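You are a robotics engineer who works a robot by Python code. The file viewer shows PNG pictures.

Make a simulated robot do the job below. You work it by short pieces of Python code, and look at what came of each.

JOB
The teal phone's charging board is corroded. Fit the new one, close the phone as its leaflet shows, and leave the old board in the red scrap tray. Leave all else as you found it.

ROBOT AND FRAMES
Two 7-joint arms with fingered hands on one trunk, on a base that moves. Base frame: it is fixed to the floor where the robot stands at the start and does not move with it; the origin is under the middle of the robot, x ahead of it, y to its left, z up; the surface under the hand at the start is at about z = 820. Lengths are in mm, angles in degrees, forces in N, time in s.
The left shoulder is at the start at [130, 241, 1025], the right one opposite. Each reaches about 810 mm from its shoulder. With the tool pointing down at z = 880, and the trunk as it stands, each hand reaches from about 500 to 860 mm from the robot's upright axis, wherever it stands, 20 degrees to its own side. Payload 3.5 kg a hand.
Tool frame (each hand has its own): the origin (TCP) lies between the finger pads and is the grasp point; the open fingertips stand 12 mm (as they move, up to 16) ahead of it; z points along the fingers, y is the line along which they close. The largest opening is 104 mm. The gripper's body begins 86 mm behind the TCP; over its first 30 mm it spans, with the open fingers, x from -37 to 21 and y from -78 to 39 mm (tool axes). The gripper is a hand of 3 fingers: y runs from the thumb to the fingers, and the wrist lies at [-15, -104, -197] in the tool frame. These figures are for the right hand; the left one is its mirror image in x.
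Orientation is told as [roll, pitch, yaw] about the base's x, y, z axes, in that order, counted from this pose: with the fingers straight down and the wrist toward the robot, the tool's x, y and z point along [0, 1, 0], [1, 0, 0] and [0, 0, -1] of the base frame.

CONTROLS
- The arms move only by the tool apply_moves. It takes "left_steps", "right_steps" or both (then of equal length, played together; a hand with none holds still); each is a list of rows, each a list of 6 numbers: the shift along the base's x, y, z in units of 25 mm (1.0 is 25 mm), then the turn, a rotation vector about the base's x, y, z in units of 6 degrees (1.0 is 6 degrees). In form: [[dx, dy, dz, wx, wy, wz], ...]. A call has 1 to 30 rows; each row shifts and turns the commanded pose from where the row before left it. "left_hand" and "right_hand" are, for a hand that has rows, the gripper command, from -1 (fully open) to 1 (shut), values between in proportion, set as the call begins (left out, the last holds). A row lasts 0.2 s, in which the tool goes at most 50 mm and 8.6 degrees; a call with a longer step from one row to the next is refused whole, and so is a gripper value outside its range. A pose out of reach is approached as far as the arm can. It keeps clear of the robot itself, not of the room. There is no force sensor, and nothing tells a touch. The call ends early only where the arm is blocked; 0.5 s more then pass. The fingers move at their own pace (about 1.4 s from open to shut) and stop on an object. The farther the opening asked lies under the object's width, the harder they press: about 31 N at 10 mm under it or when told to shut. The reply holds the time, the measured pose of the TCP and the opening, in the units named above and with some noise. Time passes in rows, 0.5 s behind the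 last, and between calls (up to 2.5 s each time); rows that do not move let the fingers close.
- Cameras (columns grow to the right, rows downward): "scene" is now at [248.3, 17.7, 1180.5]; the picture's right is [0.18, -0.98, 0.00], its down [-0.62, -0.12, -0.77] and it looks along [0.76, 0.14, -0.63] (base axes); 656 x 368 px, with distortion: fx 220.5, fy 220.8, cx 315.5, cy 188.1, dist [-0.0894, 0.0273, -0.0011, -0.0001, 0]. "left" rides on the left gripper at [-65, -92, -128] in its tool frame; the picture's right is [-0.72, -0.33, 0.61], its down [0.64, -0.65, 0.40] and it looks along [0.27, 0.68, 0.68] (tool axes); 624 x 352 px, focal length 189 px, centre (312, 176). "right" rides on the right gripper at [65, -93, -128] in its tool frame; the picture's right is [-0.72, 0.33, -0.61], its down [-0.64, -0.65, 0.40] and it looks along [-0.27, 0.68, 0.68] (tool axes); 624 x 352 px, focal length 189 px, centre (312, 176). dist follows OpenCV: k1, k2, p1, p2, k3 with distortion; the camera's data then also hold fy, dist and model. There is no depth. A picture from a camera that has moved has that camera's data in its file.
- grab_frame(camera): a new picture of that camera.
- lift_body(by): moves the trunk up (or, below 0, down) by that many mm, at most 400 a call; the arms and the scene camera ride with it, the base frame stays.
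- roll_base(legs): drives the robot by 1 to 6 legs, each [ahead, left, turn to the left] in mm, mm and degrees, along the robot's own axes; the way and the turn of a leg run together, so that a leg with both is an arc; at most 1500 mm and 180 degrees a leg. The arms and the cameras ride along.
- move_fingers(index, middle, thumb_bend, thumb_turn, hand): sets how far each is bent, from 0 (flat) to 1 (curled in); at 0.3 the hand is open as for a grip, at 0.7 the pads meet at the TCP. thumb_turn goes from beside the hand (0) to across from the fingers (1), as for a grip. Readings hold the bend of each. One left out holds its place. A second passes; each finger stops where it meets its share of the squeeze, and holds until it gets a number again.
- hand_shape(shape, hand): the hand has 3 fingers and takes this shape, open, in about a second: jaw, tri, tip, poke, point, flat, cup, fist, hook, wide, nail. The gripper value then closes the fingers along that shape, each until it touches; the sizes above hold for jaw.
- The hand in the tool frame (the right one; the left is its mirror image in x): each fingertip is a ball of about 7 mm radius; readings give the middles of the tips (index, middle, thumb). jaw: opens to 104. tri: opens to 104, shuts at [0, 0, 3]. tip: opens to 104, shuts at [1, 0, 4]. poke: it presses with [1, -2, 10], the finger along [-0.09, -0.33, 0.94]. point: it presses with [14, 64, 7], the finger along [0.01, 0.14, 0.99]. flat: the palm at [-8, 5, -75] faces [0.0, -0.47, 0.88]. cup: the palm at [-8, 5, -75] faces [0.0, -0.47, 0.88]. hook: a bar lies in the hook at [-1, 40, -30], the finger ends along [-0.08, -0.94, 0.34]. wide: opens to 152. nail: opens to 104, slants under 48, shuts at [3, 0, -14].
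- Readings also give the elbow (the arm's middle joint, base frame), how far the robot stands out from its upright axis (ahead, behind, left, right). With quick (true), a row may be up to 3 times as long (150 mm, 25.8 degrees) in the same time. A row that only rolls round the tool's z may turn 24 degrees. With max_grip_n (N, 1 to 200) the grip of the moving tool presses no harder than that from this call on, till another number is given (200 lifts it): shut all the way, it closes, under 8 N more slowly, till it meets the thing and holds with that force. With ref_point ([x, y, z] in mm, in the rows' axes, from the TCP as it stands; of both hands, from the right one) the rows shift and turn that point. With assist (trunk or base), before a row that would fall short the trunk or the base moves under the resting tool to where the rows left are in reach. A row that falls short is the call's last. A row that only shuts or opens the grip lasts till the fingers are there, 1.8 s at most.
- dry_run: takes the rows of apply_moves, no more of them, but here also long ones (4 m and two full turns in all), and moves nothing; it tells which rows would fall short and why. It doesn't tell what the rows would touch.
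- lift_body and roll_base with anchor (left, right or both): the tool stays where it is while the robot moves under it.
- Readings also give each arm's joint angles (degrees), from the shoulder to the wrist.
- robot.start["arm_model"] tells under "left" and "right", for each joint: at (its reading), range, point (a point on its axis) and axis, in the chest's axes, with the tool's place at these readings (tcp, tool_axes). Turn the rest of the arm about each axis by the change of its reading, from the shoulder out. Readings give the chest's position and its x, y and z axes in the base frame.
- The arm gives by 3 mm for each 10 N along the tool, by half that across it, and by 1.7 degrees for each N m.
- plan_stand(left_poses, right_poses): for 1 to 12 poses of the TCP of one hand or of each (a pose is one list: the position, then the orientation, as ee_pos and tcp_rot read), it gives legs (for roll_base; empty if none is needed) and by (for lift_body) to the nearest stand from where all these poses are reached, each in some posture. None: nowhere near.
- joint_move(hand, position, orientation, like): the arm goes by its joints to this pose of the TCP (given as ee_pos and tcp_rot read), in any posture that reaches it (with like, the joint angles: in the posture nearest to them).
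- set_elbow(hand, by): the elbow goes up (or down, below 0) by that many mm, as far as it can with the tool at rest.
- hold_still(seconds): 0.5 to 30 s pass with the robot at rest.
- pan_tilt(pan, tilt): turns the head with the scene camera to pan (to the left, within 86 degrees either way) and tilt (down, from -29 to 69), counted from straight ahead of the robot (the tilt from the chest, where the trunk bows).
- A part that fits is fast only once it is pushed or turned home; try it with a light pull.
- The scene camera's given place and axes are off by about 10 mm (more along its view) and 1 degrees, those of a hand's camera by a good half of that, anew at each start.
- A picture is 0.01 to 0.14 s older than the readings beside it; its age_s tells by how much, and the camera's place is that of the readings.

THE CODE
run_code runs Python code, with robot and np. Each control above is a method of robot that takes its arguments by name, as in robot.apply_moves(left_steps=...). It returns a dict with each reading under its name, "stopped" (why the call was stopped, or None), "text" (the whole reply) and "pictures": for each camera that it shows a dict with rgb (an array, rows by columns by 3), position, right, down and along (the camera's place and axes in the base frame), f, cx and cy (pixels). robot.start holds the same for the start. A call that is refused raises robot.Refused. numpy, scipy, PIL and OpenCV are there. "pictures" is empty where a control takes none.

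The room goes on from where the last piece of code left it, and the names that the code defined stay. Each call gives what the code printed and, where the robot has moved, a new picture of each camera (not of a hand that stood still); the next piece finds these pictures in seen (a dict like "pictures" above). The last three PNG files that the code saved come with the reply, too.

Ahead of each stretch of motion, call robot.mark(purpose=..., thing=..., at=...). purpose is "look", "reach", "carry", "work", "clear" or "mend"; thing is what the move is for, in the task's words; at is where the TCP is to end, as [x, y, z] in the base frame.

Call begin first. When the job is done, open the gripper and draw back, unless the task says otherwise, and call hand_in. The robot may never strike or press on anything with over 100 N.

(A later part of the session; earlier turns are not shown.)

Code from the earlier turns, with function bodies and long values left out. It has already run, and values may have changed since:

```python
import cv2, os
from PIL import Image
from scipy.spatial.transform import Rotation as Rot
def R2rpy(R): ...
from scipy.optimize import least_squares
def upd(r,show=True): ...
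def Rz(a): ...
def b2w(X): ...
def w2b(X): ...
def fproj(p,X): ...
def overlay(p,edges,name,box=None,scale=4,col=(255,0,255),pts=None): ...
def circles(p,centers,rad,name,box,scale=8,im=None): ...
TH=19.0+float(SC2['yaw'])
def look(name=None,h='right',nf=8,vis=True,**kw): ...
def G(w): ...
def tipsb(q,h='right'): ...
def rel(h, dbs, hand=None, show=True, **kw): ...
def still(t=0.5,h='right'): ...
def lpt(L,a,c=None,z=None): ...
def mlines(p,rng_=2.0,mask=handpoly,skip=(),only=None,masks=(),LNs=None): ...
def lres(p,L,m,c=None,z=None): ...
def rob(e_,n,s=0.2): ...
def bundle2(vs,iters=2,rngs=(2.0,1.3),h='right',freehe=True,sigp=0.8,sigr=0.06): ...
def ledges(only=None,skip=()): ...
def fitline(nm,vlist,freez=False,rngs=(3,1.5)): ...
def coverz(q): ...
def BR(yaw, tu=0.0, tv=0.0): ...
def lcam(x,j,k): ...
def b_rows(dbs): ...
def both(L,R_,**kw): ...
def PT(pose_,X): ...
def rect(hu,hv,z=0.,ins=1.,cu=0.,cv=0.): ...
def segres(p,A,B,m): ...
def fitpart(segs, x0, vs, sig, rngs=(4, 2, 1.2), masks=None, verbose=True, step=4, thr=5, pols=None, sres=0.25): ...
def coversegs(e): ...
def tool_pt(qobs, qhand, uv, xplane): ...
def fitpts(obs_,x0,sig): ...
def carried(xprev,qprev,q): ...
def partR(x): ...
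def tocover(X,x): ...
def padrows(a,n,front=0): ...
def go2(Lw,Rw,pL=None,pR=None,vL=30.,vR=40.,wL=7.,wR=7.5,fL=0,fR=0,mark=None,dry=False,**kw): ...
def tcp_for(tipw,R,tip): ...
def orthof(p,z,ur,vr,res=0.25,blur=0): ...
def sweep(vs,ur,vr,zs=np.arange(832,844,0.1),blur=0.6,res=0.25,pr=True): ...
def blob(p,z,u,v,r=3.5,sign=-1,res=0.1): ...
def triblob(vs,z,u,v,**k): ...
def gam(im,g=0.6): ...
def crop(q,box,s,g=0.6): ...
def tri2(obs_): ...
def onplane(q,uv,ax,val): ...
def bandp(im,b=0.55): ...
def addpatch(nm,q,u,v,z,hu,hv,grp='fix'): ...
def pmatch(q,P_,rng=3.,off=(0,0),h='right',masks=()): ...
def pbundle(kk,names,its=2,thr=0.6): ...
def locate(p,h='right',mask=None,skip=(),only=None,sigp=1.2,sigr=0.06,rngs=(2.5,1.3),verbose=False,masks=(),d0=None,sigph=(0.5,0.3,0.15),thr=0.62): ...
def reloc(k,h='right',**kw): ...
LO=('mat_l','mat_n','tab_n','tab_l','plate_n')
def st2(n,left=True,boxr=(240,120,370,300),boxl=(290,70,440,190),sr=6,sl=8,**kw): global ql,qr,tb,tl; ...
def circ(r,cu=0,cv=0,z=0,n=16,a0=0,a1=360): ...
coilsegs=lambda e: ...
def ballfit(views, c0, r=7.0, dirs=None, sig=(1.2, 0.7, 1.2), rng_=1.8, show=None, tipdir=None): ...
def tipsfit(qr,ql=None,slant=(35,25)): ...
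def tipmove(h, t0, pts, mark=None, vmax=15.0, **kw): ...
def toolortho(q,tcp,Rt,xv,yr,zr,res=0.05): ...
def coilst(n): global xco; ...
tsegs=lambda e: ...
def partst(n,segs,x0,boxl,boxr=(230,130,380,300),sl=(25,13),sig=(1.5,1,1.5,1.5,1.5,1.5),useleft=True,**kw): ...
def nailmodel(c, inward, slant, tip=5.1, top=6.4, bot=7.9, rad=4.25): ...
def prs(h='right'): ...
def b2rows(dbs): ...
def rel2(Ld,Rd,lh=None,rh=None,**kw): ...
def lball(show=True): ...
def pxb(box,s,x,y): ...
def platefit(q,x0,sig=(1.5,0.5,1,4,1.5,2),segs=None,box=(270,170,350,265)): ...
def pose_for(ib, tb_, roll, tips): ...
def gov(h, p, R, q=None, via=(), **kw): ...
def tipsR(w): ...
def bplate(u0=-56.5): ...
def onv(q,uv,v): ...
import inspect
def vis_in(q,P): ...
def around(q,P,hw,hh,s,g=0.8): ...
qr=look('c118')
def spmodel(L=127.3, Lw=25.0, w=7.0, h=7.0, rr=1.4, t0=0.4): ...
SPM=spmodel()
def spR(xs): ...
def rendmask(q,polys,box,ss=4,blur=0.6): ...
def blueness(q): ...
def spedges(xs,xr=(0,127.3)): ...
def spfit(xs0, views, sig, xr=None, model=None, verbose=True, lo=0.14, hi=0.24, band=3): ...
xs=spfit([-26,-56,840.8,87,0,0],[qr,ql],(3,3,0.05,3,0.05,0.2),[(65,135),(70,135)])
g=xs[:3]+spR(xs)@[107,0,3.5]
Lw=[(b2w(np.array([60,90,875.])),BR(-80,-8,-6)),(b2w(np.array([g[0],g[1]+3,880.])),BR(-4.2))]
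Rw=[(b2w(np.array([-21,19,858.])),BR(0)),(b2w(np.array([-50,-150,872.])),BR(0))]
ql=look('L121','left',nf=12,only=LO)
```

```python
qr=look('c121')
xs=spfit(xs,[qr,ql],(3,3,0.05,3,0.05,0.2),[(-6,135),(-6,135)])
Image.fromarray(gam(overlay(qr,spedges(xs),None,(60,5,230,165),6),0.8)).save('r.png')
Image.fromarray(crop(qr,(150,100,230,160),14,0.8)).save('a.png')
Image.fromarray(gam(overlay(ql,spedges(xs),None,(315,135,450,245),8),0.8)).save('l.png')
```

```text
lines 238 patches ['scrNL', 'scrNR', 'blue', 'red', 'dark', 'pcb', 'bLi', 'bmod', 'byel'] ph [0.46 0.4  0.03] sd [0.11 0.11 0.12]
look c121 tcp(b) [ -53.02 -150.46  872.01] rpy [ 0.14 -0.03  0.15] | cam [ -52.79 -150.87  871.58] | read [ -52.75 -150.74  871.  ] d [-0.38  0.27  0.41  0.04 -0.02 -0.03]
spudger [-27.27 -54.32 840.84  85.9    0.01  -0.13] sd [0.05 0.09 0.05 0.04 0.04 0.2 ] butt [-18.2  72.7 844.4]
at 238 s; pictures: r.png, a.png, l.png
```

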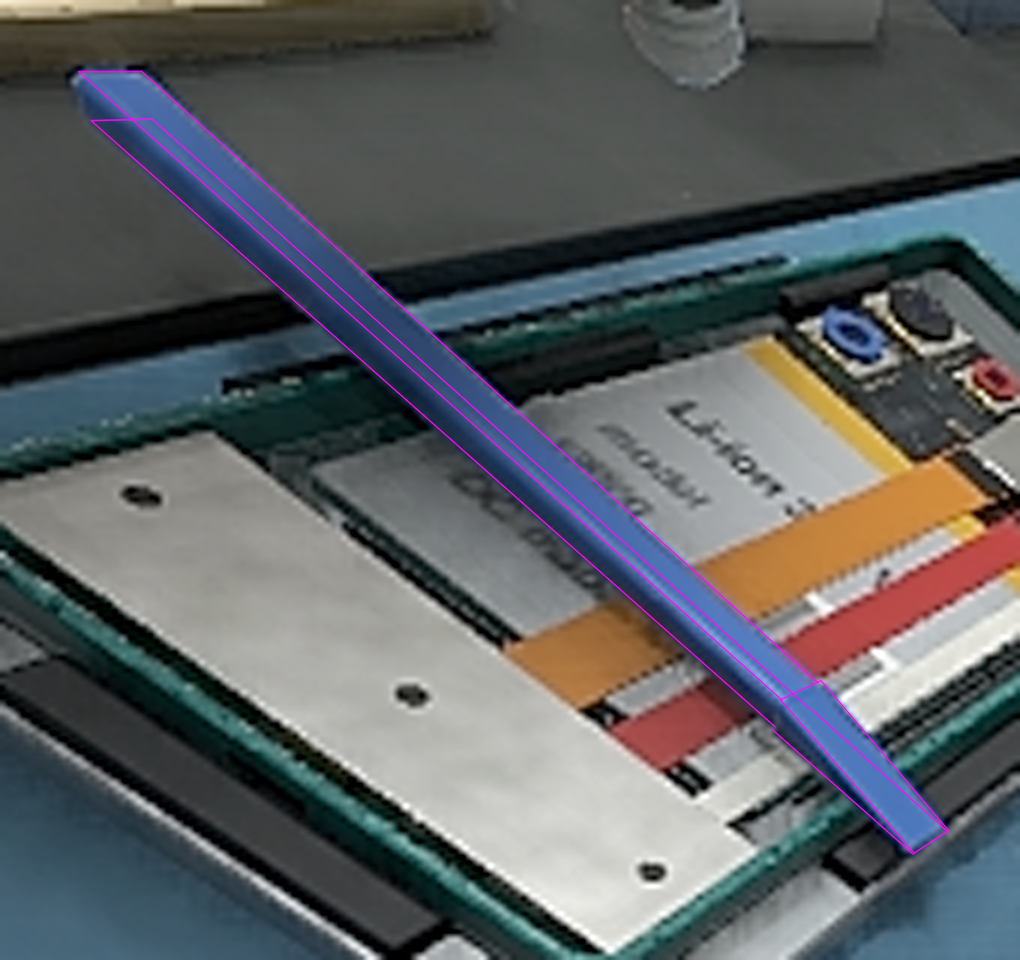

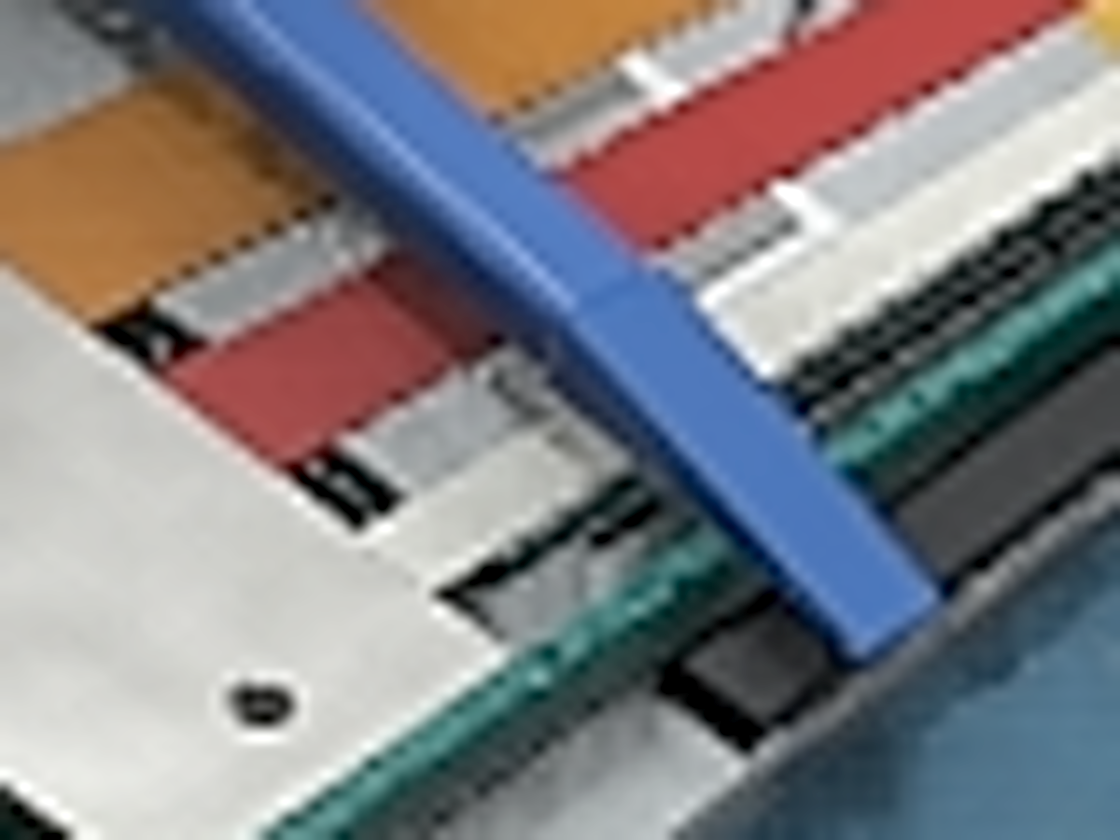

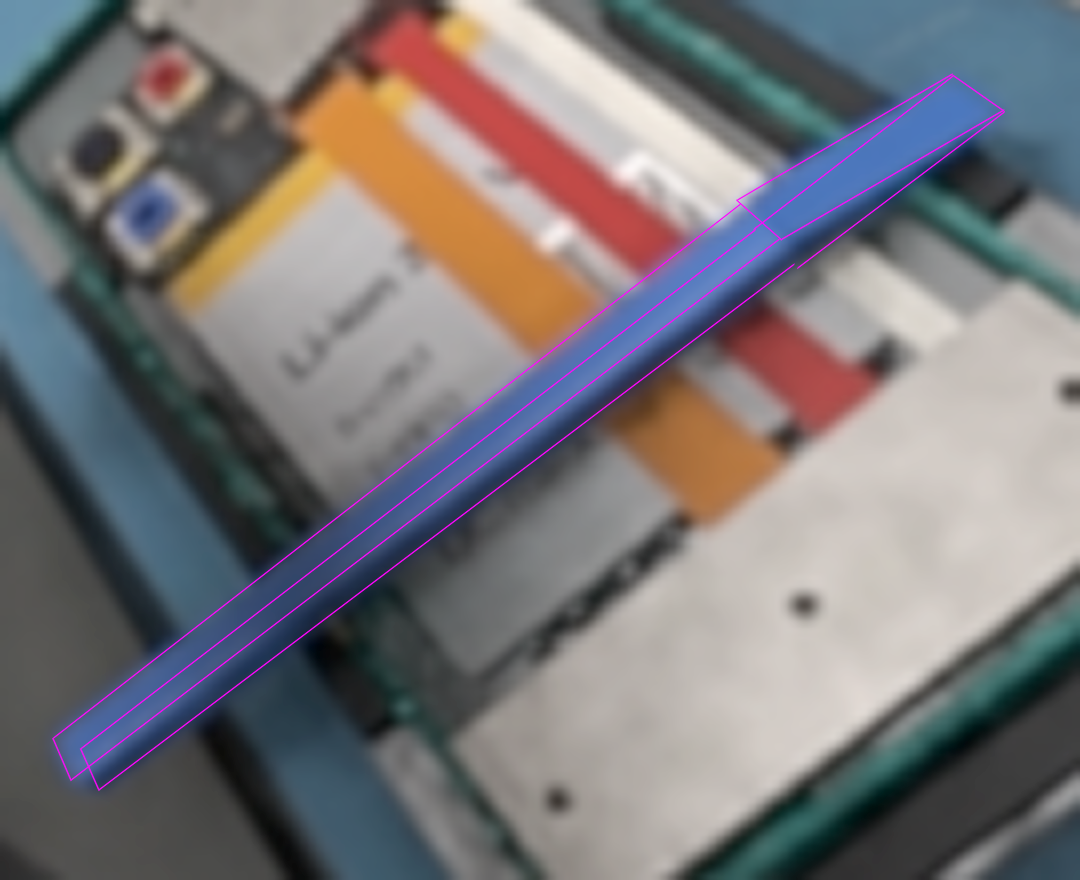

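```python
XS_RIM=xs.copy();g=xs[:3]+spR(xs)@[107,0,3.5];print(g)
gov('left',b2w(np.array([g[0],g[1],848.6])),BR(-4.1),vmax=9.,hand=G(22),mark=('reach','spudger'),max_grip_n=200)
qr=look('c122');ql=look('L122','left',nf=12,only=LO);tl=tipsb(ql,'left');print(tl.round(1))
circles(qr,b2w(tl),7,'r.png',(40,0,160,90),9,crop(qr,(40,0,160,90),9,0.8))
circles(ql,b2w(tl),7,'l.png',(260,150,380,270),8,crop(ql,(260,150,380,270),8,0.8));
```

```text
[-19.62  52.41 844.35]
t 239.7 [-18.54  52.45 848.7 ] [0.1, 0.0, 15.1] w 32.4 [[-6.1, 19.9, 3.0], [11.2, 23.1, 3.1], [-0.1, -19.9, 1.7]] [0.61, 0.58, 0.59, 1.0]
   lines 237 patches ['scrNL', 'scrNR', 'blue', 'red', 'dark', 'pcb', 'bLi', 'bmod', 'byel'] ph [0.44 0.42 0.03] sd [0.11 0.11 0.12]
look c122 tcp(b) [ -53.02 -150.42  872.01] rpy [ 0.14 -0.04  0.16] | cam [ -52.77 -150.86  871.59] | read [ -52.81 -150.61  871.  ] d [-0.41  0.29  0.41  0.04 -0.02 -0.03]
   lines 137 patches ['scrNL', 'scrNR', 'blue', 'red', 'dark', 'pcb', 'bLi', 'bmod'] ph [ 0.15  0.21 -0.02] sd [0.15 0.19 0.12]
look L122 tcp(b) [-19.12  53.13 850.53] rpy [-0.03 -0.03 -4.18] | cam [-18.71  53.56 849.93] | read [-18.54  52.45 848.7 ] d [-0.2  -0.57  0.62 -0.02 -0.01  0.05]
[[  0.3  45.6 847.5]
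 [  4.7  62.6 847.4]
 [-39.   54.5 848.8]]
at 240 s; pictures: scene, left, r.png, l.png
```

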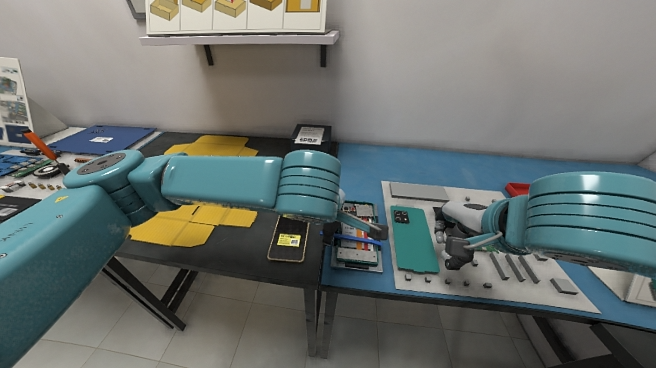

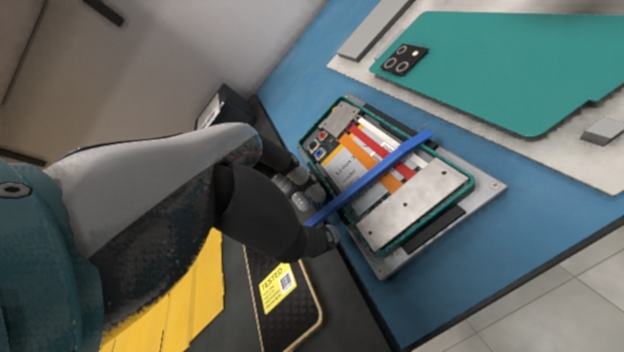

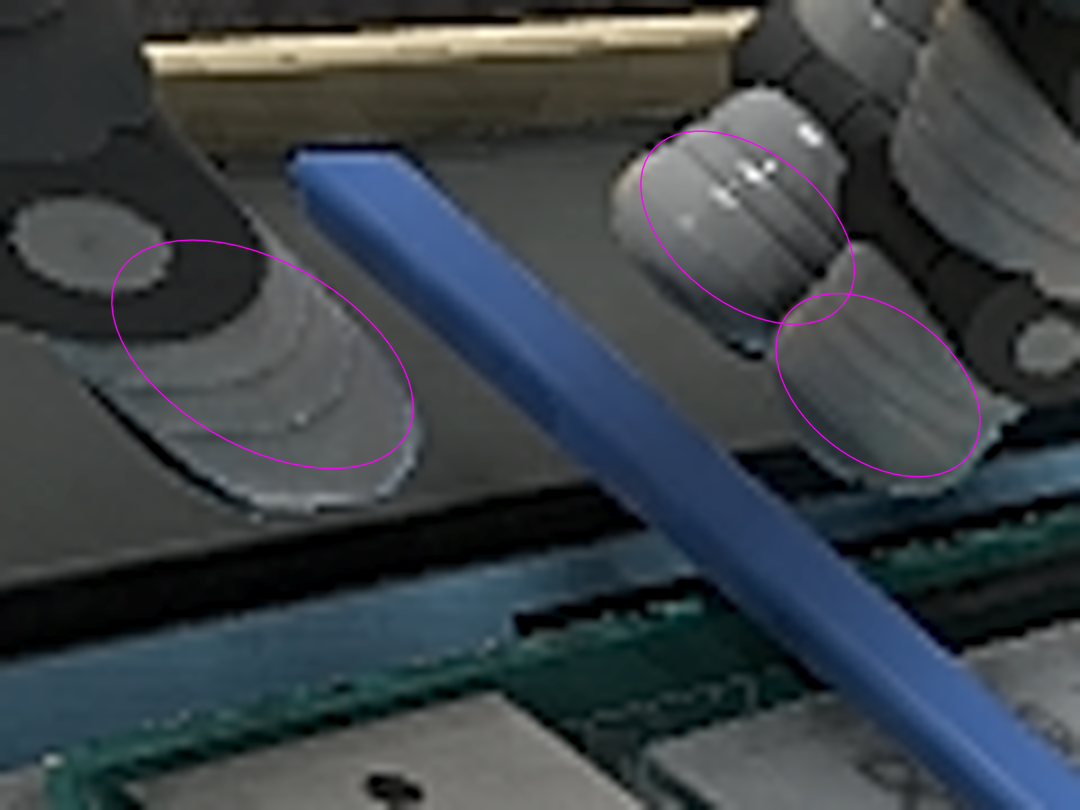

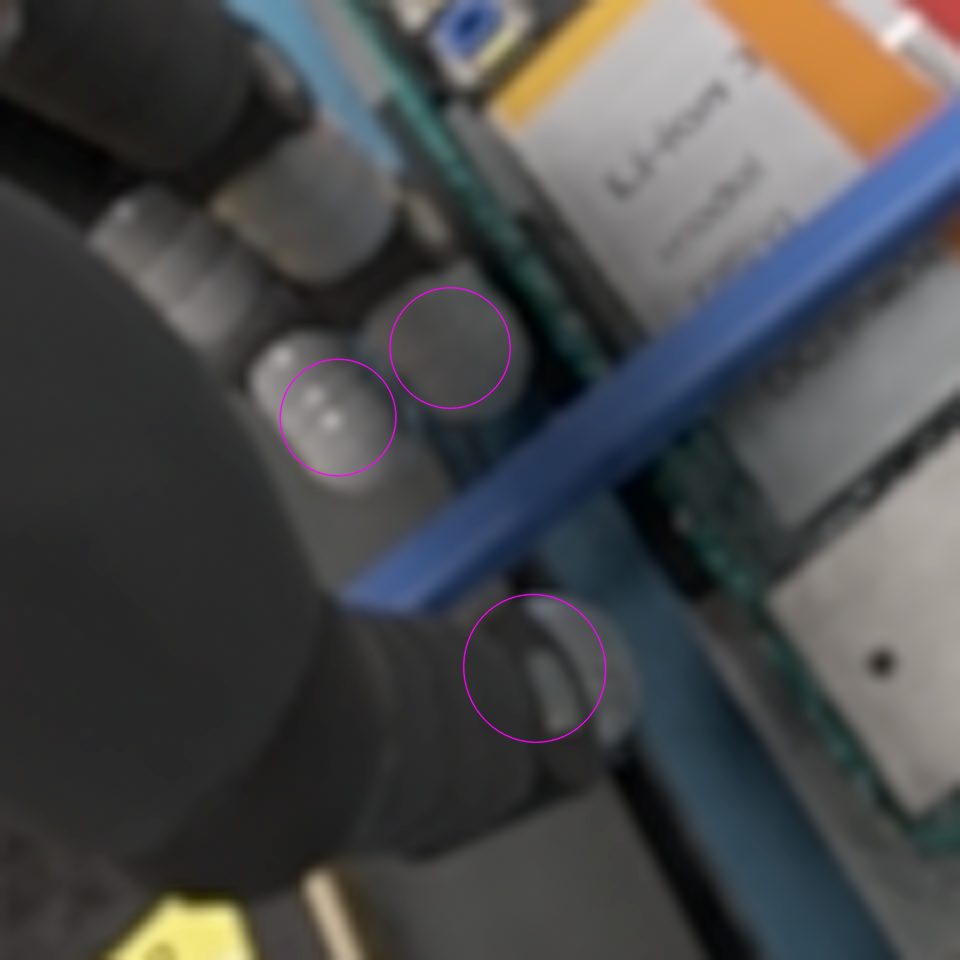

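```python
still(0.5,'left')
qr=look('c122');ql=look('L122','left',nf=12,only=LO);tl=tipsb(ql,'left');print(tl.round(1))
circles(qr,b2w(tl),7,'r.png',(40,0,160,90),9,crop(qr,(40,0,160,90),9,0.8))
circles(ql,b2w(tl),7,'l.png',(260,150,380,270),8,crop(ql,(260,150,380,270),8,0.8));
```

```text
t 240.4 [-18.38  52.6  848.9 ] [0.1, 0.0, 15.2] w 20.4 [[-5.6, 16.0, 3.7], [11.4, 18.4, 3.1], [-0.1, -16.6, 3.4]] [0.63, 0.62, 0.62, 1.0]
   lines 237 patches ['scrNL', 'scrNR', 'blue', 'red', 'dark', 'pcb', 'bLi', 'bmod', 'byel'] ph [0.44 0.42 0.03] sd [0.11 0.11 0.12]
look c122 tcp(b) [ -53.03 -150.42  872.01] rpy [ 0.14 -0.04  0.16] | cam [ -52.78 -150.86  871.58] | read [ -52.84 -150.7   871.  ] d [-0.4   0.29  0.41  0.04 -0.02 -0.03]
   lines 136 patches ['scrNL', 'scrNR', 'blue', 'dark', 'bLi', 'bmod'] ph [0.19 0.18 0.  ] sd [0.15 0.19 0.12]
look L122 tcp(b) [-19.04  53.25 850.67] rpy [-0.03 -0.03 -4.17] | cam [-18.57  53.66 850.05] | read [-18.38  52.6  848.9 ] d [-0.24 -0.54  0.65 -0.02  0.    0.04]
[[ -3.5  46.5 847. ]
 [  0.1  63.3 847.6]
 [-35.6  54.4 847.3]]
at 240 s; pictures: scene, left, r.png, l.png
```

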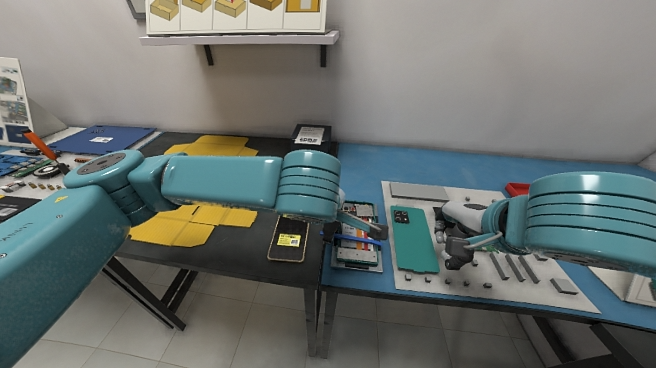

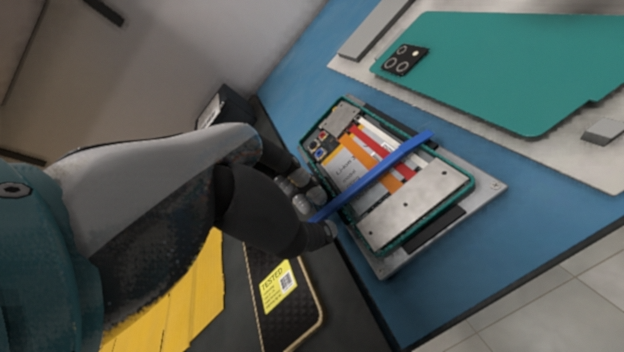

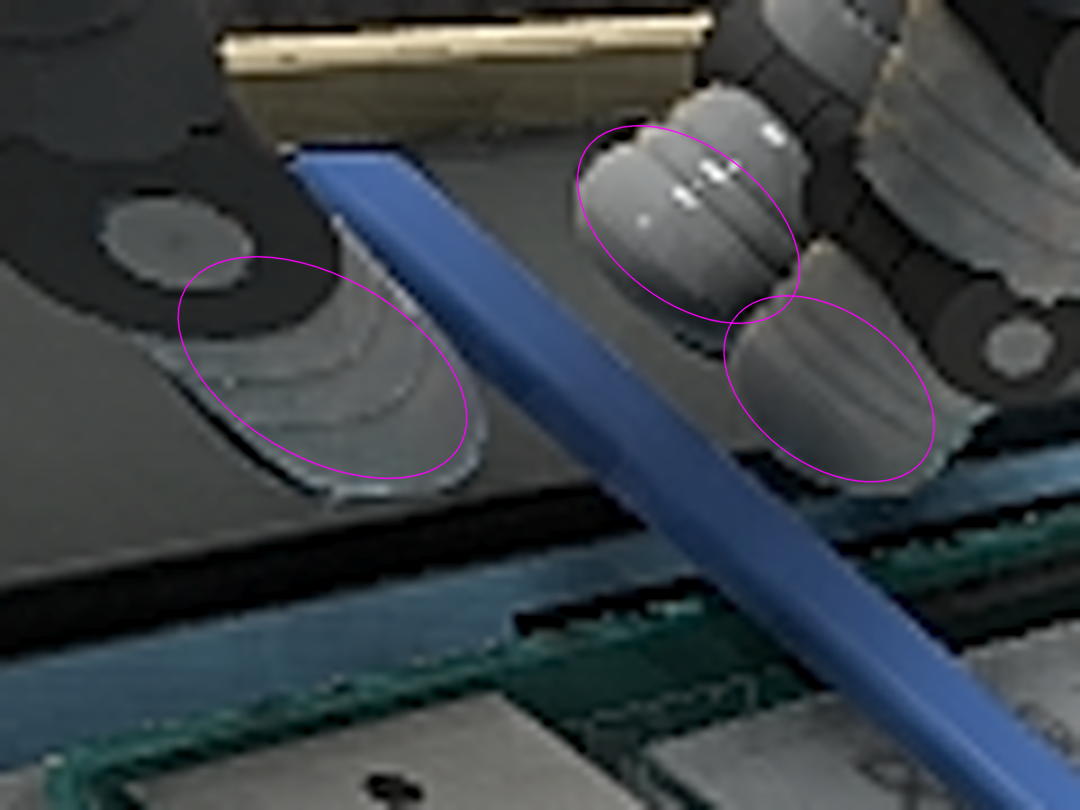

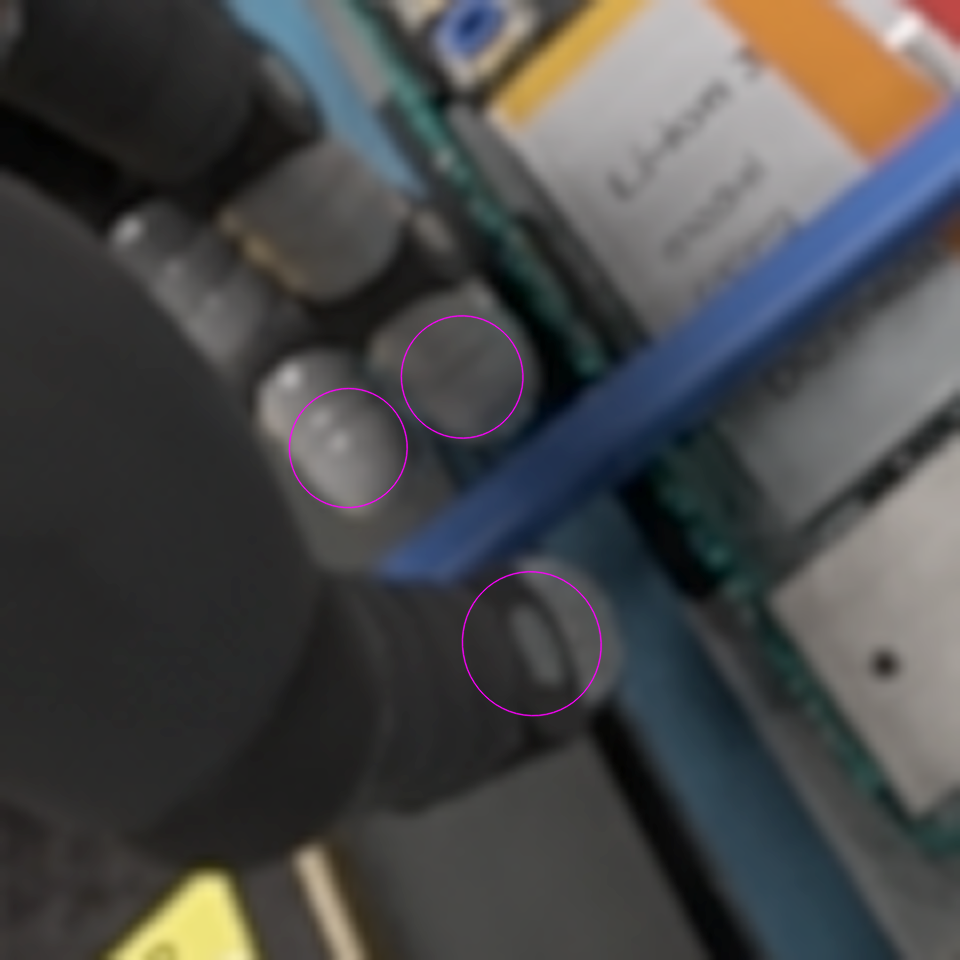

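```python
robot.mark(purpose='reach',thing='spudger',at=[float(v) for v in b2w(np.array([-19.6,52.6,848.3]))])
rel('left',[(-0.4,-0.3,-2.4)])
rel('left',[(0,0,0)],hand=1,max_grip_n=200)
still(0.5,'left')
qr=look('c123');ql=look('L123','left',nf=12,only=LO);tl=tipsb(ql,'left');print(tl.round(1))
xs=spfit(XS_RIM,[qr,ql],(3,3,2,3,2,8),[(-6,85),(-6,85)])
Image.fromarray(gam(overlay(qr,spedges(xs),None,(50,5,230,165),6),0.8)).save('r.png')
Image.fromarray(gam(overlay(ql,spedges(xs),None,(280,115,450,255),6),0.8)).save('l.png')
```

```text
t 240.8 stop None [-19.44  52.02 846.1 ] [0.1, 0.0, 15.2] w 21.5 [[-6.3, 18.1, 4.5], [11.4, 18.4, 3.1], [-0.4, -19.0, 3.1]]
t 242.3 stop None [-19.79  51.93 845.7 ] [0.0, -0.1, 15.2] w 0.8 [[-5.6, 5.5, 3.9], [11.9, 7.0, 4.0], [0.9, -9.7, 2.4]]
t 242.8 [-19.72  51.8  845.6 ] [0.0, 0.0, 15.1] w 0.9 [[-5.6, 5.5, 3.9], [11.9, 7.0, 4.0], [0.9, -9.7, 2.4]] [0.7, 0.7, 0.67, 1.0]
   lines 235 patches ['scrNL', 'scrNR', 'blue', 'red', 'dark', 'pcb', 'bLi', 'bmod', 'byel'] ph [0.39 0.43 0.04] sd [0.11 0.11 0.12]
look c123 tcp(b) [ -53.07 -150.47  872.08] rpy [ 0.14 -0.04  0.16] | cam [ -52.77 -150.87  871.6 ] | read [ -52.84 -150.7   871.  ] d [-0.43  0.23  0.48  0.04 -0.02 -0.02]
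   lines 138 patches ['scrNL', 'scrNR', 'blue', 'dark', 'bLi', 'bmod'] ph [ 0.13  0.19 -0.  ] sd [0.15 0.18 0.12]
look L123 tcp(b) [-20.02  51.98 847.15] rpy [-0.02 -0.01 -4.13] | cam [-20.26  51.06 845.77] | read [-19.72  51.8  845.6 ] d [-0.14  0.97  1.36  0.   -0.01 -0.02]
[[-14.9  46.  843.3]
 [-12.2  63.3 843.2]
 [-29.6  53.6 844.8]]
spudger [-32.93 -53.08 842.    80.48  -6.63   5.33] sd [0.19 0.1  0.27 0.39 0.57 1.42] butt [-11.6  72.  830.8]
at 243 s; pictures: scene, left, r.png, l.png
```

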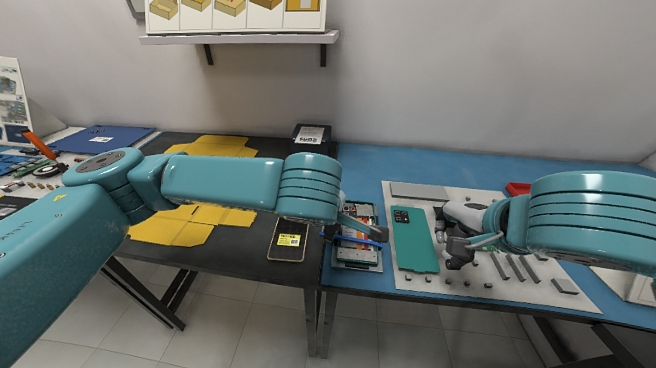

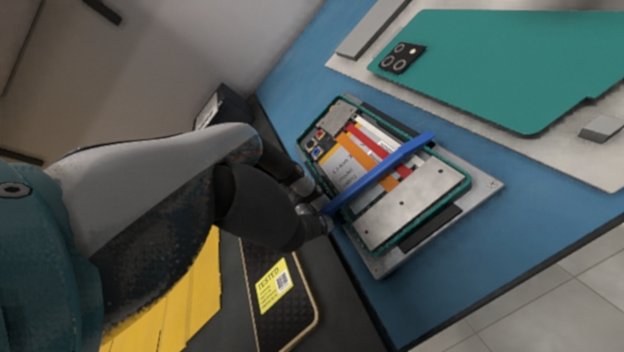

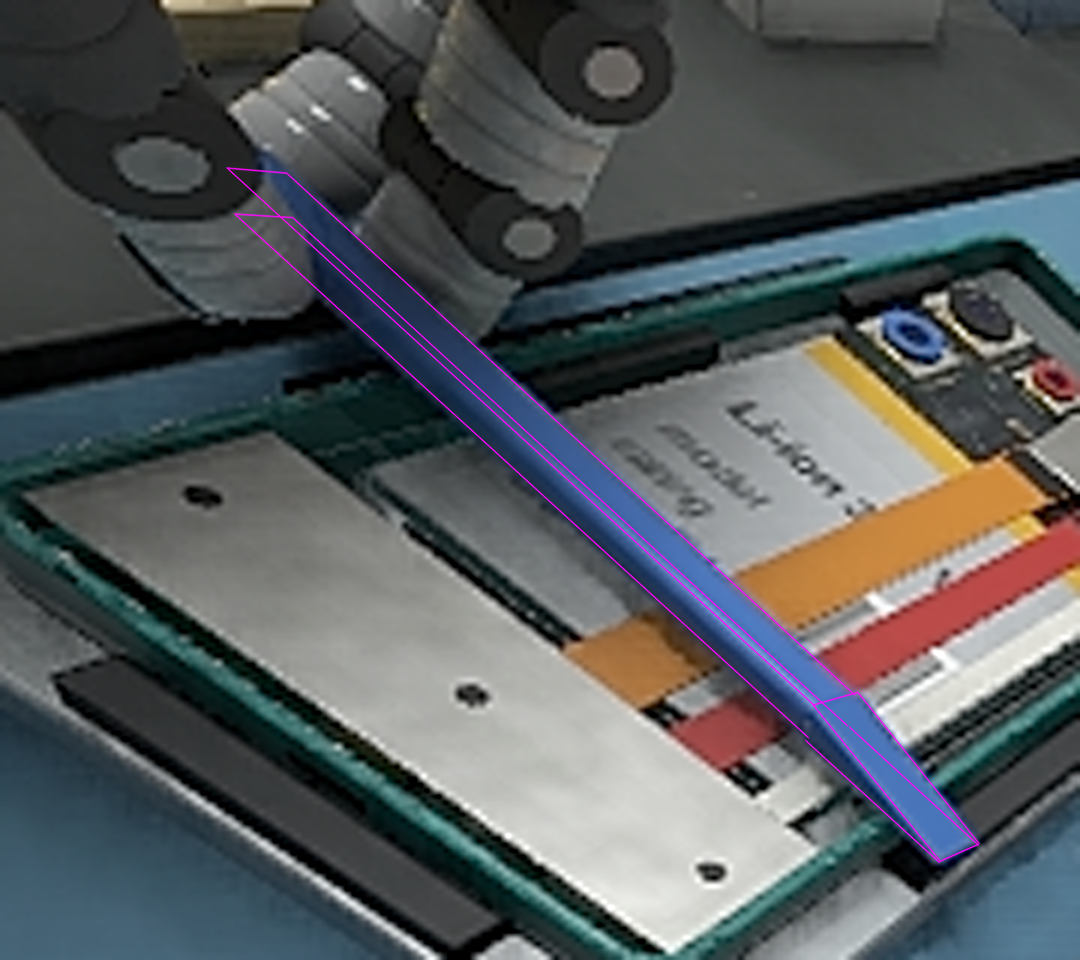

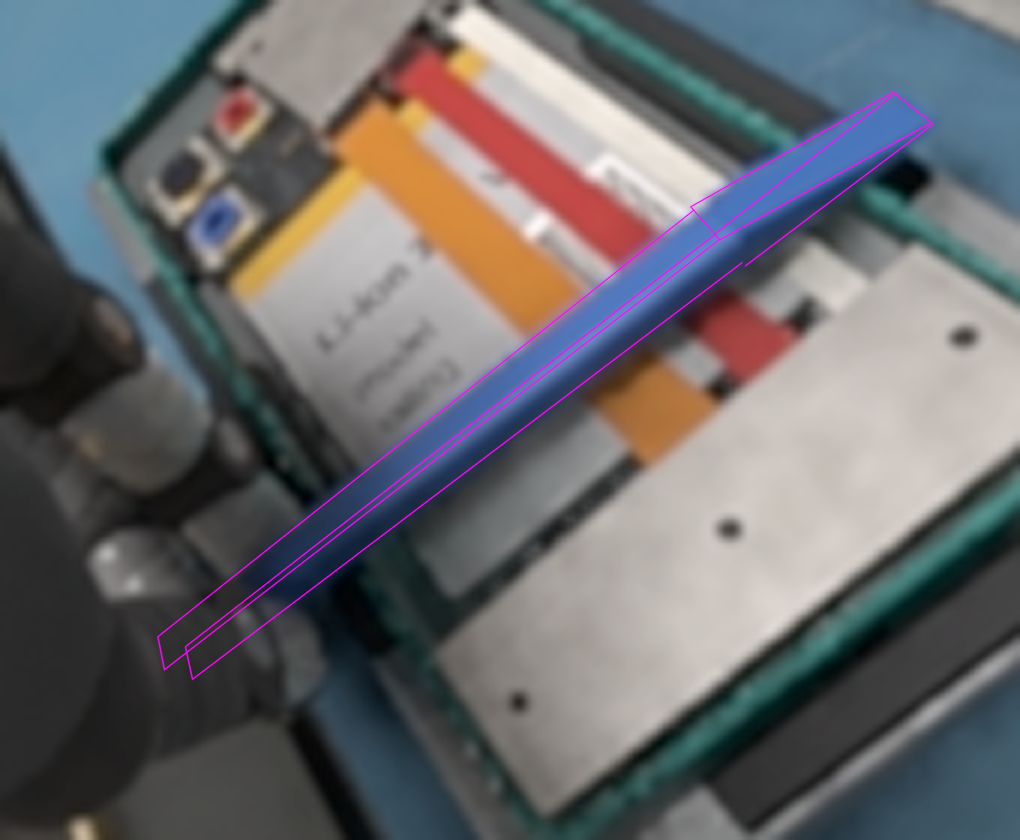

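```python
robot.mark(purpose='carry',thing='spudger',at=[float(v) for v in b2w(np.array([-19.6,56,866]))])
rel('left',[(0,0,4),(0,1,8),(0,3,7)])
qr=look('c124');ql=look('L124','left',nf=12,only=LO);tl=tipsb(ql,'left');print(tl.round(1))
Image.fromarray(crop(qr,(50,0,230,160),6,0.8)).save('r.png')
Image.fromarray(crop(ql,(280,115,450,255),6,0.8)).save('l.png')
```

```text
t 243.8 stop None [-20.19  54.72 864.6 ] [0.1, -0.1, 15.1] w 0.9 [[-5.6, 5.5, 3.9], [11.9, 7.0, 4.0], [0.9, -9.7, 2.4]]
   lines 238 patches ['scrNL', 'scrNR', 'blue', 'red', 'dark', 'pcb', 'bLi', 'binp', 'byel'] ph [0.33 0.43 0.06] sd [0.11 0.11 0.12]
look c124 tcp(b) [ -53.04 -150.38  872.11] rpy [ 0.15 -0.04  0.17] | cam [ -52.84 -150.82  871.71] | read [ -52.81 -150.61  871.1 ] d [-0.34  0.31  0.4   0.04 -0.01 -0.03]
   lines 140 patches ['scrNL', 'scrNR', 'blue', 'pcb', 'bLi', 'byel'] ph [ 0.15  0.16 -0.  ] sd [0.17 0.2  0.15]
look L124 tcp(b) [-20.66  55.74 866.26] rpy [ 0.09 -0.05 -4.17] | cam [-20.07  55.49 865.3 ] | read [-20.19  54.72 864.6 ] d [-0.58  0.01  0.97 -0.01 -0.    0.05]
[[-15.6  49.8 862.4]
 [-12.8  67.1 862.3]
 [-30.3  57.3 863.8]]
at 244 s; pictures: scene, left, r.png, l.png
```

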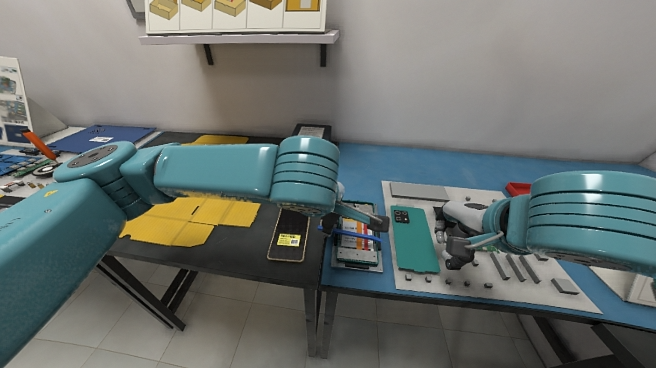

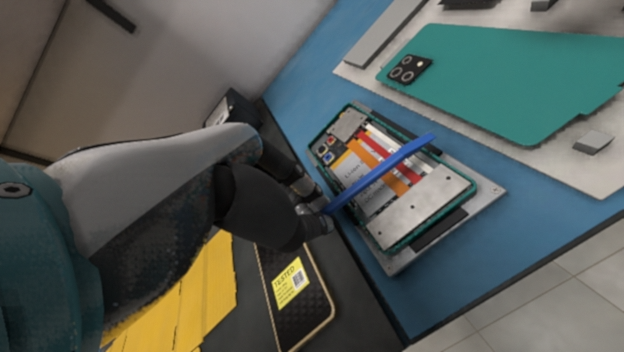

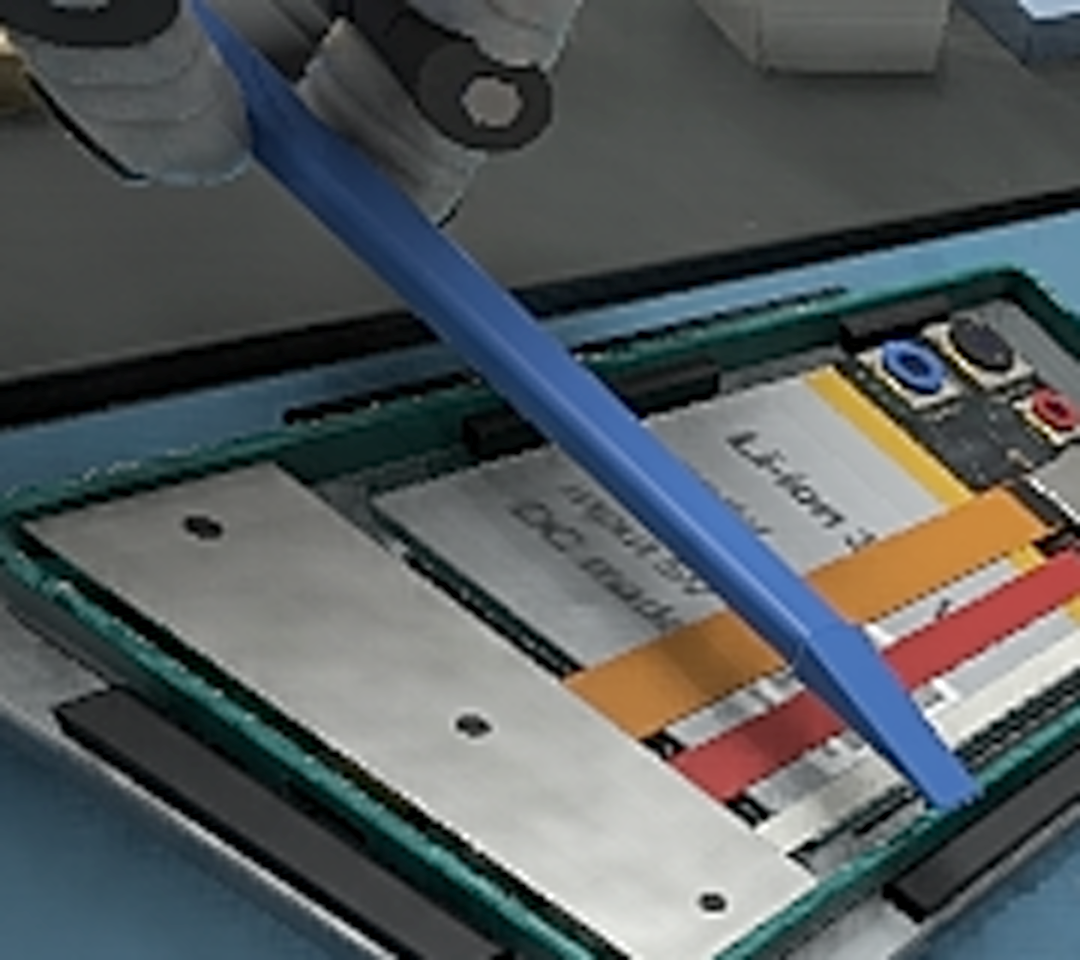

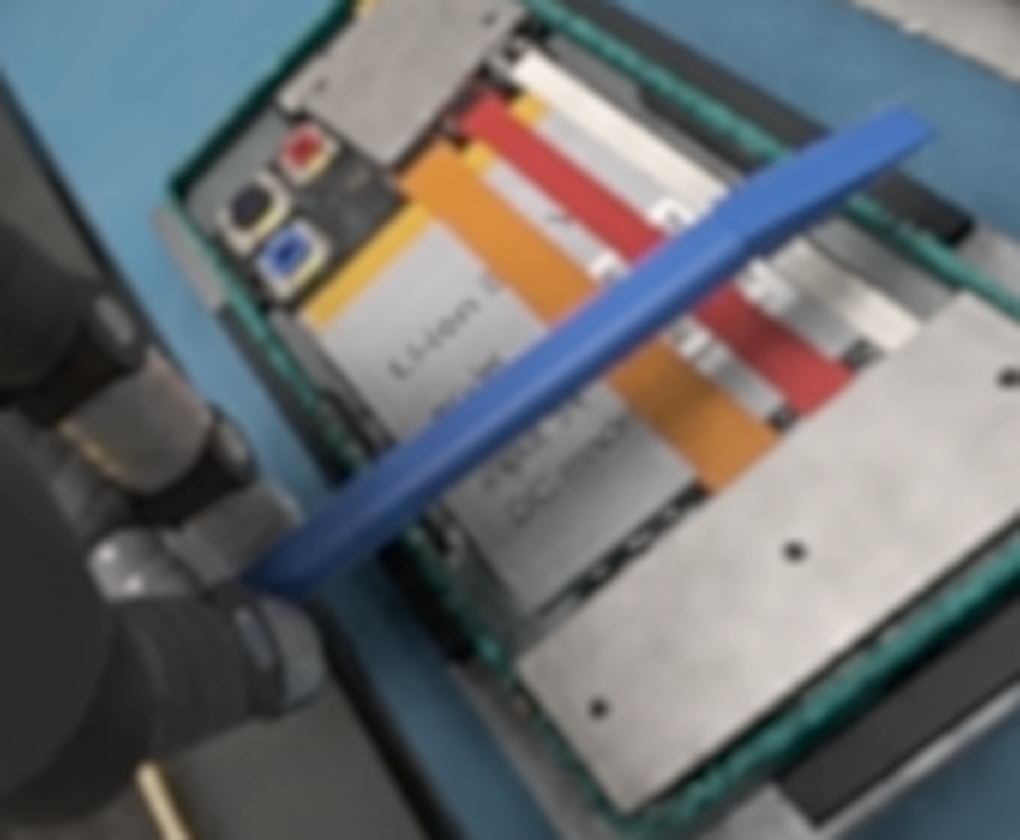

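```python
src=inspect.getsource(spfit).replace("band=3):","band=3,pin=None):").replace("o=[(xs-xs0)/sig]","o=[(xs-xs0)/sig]+([(xs[:3]+R@np.array([pin[0],0,3.5])-pin[1])/pin[2]] if pin else [])")
exec(src)
def Rb(q): return Rz(-TH)@q['Rt']
def sp_to_tool(xs,q): return Rb(q).T@(xs[:3]-w2b(q['tcp'])),Rb(q).T@spR(xs)
def sp_from_tool(S,q):
    e=Rot.from_matrix(Rb(q)@S[1]).as_euler('ZYX',degrees=True);return np.concatenate([w2b(q['tcp'])+Rb(q)@S[0],[e[0],-e[1],e[2]]])
pc=(tl[2]+0.63*tl[0]+0.37*tl[1])/2-[0,0,0.7];print(pc)
xs=spfit([-32,-50,860,84.5,0,5],[qr,ql],(4,3,4,3,3,10),[(-6,85),(-6,85)],pin=(107.5,pc,np.array([0.7,2,1.2])))
SPT=sp_to_tool(xs,ql);print(SPT[0].round(2),SPT[1].round(3))
Image.fromarray(gam(overlay(qr,spedges(xs),None,(50,0,230,160),6),0.8)).save('r.png')
Image.fromarray(gam(overlay(ql,spedges(xs),None,(280,115,450,255),6),0.8)).save('l.png')
```

```text
[-22.41  56.76 862.39]
spudger [-33.13 -49.39 858.14  84.32   0.09  10.75] sd [0.18 0.1  0.25 0.24 0.33 1.14] butt [-19.9  77.2 861.8]
[-105.77   -4.81    7.95] [[ 1.    0.03 -0.01]
 [ 0.03 -0.98  0.19]
 [ 0.   -0.19 -0.98]]
at 244 s; pictures: r.png, l.png
```

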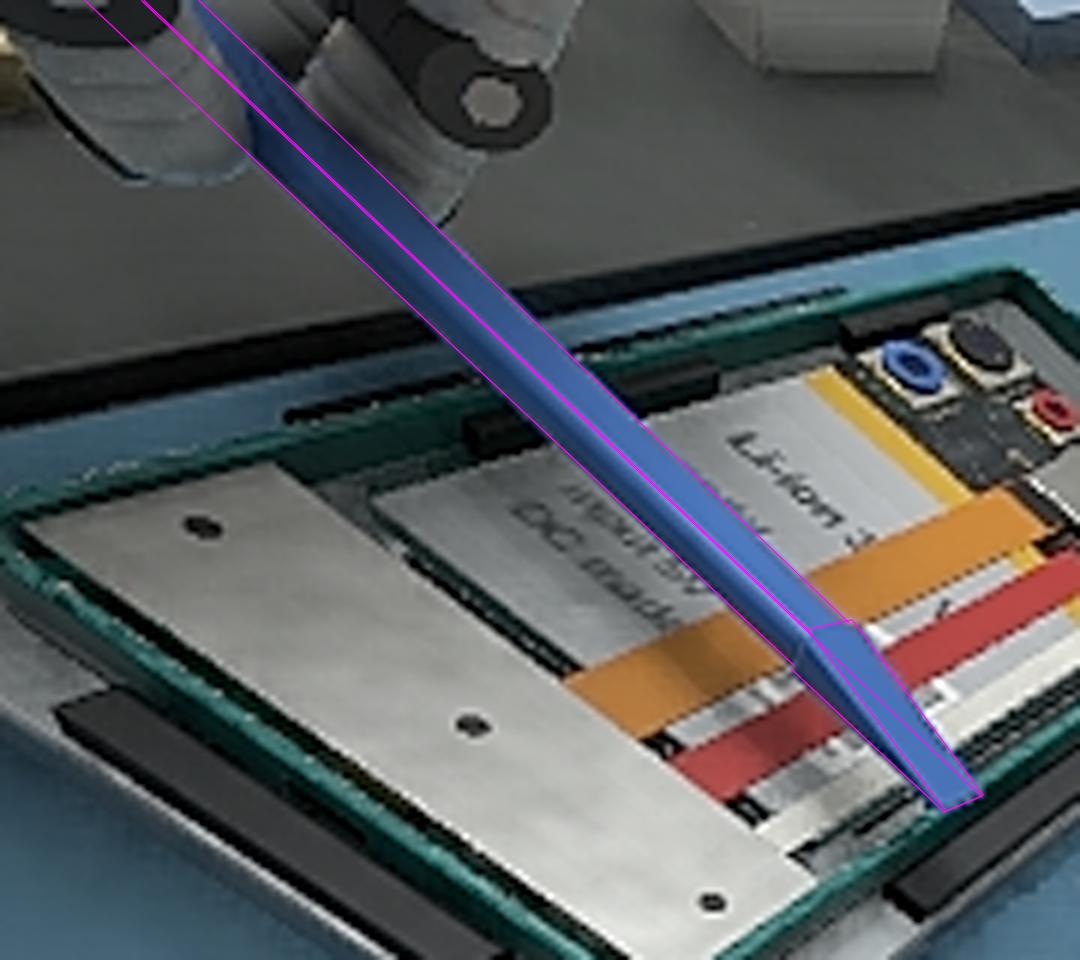

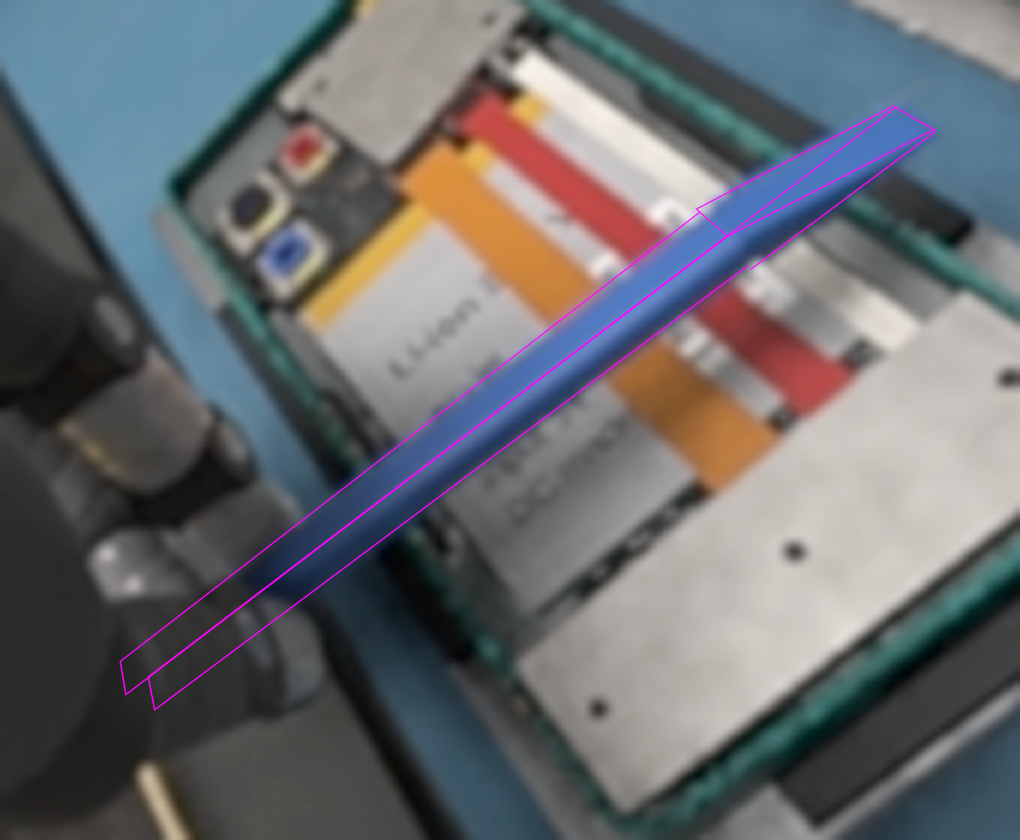

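```python
def sp_pose(tip,yaw,inc,roll=0.,S=None):
    S=S or SPT;Rs=spR([0,0,0,yaw,inc,roll]);Rt=Rs@S[1].T;return b2w(np.array(tip,float)-Rt@S[0]),Rz(TH)@Rt
pl,Rl=sp_pose((-35,1.2,846),0,11)
print(w2b(pl),R2rpy(Rz(-TH)@Rl))
Lw=[sp_pose((-34,-22,857),45,5,5),(pl,Rl)]
Rw=[(b2w(np.array([-72,-30,858.])),BR(0,-4)),(b2w(np.array([-72,-2,850.])),BR(0,-4))]
r=go2(Lw,Rw,pL=(ql['tcp'],ql['Rt']),pR=(qr['tcp'],qr['Rt']),vL=25,vR=25,fR=8,mark=('reach','bottom plate','left'))
st2(125,boxr=(240,120,370,300),boxl=(340,70,470,190),sr=6,sl=8)
xs=sp_from_tool(SPT,ql);print(xs.round(2))
Image.fromarray(gam(overlay(qr,spedges(xs),None,(240,90,400,280),5),0.8)).save('r.png')
Image.fromarray(gam(overlay(ql,spedges(xs),None,(280,70,470,250),5),0.8)).save('l.png')
```

```text
[ 67.35   0.71 874.24] [ 10.91 -10.89 -90.58]
t 247.3 stopped None
  left [713.4, 195.5, 872.4] [10.8, -10.7, -71.2] w 0.3 jaw q [98.5, 23.5, -72.5, 82.2, 97.8, -56.7, -38.1]
  right [581.6, 145.6, 850.2] [-0.4, 3.7, 19.4] w 20.3 nail q [110.2, 20.1, -87.0, 123.4, 61.2, -97.9, 97.9]
   lines 89 patches ['lab', 'lab2', 'scrNL', 'tph_fr', 'tph_fl', 'tph_nr', 'blue', 'red', 'dark'] ph [-0.01  0.53 -0.04] sd [0.12 0.11 0.14]
look c125 tcp(b) [-71.49  -0.86 850.29] rpy [-0.43  3.77  0.11] | cam [-72.04   0.76 850.87] | read [-72.62  -0.48 850.2 ] d [ 0.95 -1.41 -0.63 -0.   -0.04  0.04]
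R tips [[-53.7, 1.1, 862.6], [-88.3, 1.8, 866.6]] w 20.3 [0.72, 0.93, 0.5, 1.0]
   lines 138 patches ['scrNL', 'blue', 'red', 'dark', 'pcb', 'bLi', 'bmod', 'binp', 'byel'] ph [ 0.13  0.17 -0.  ] sd [0.2  0.13 0.24]
look L125 tcp(b) [ 67.89   0.58 873.67] rpy [ 10.79 -10.75 -90.36] | cam [ 69.29   2.41 872.34] | read [ 68.26   3.17 872.4 ] d [-0.81 -2.23  1.25 -0.   -0.04  0.03]
L tip [ 64.   -5.6 869.6] [-4.7, 5.3, 4.3]
[-34.52   0.8  845.64   0.17  10.88   0.15]
at 247 s; pictures: scene, right, left, r.png, l.png
```

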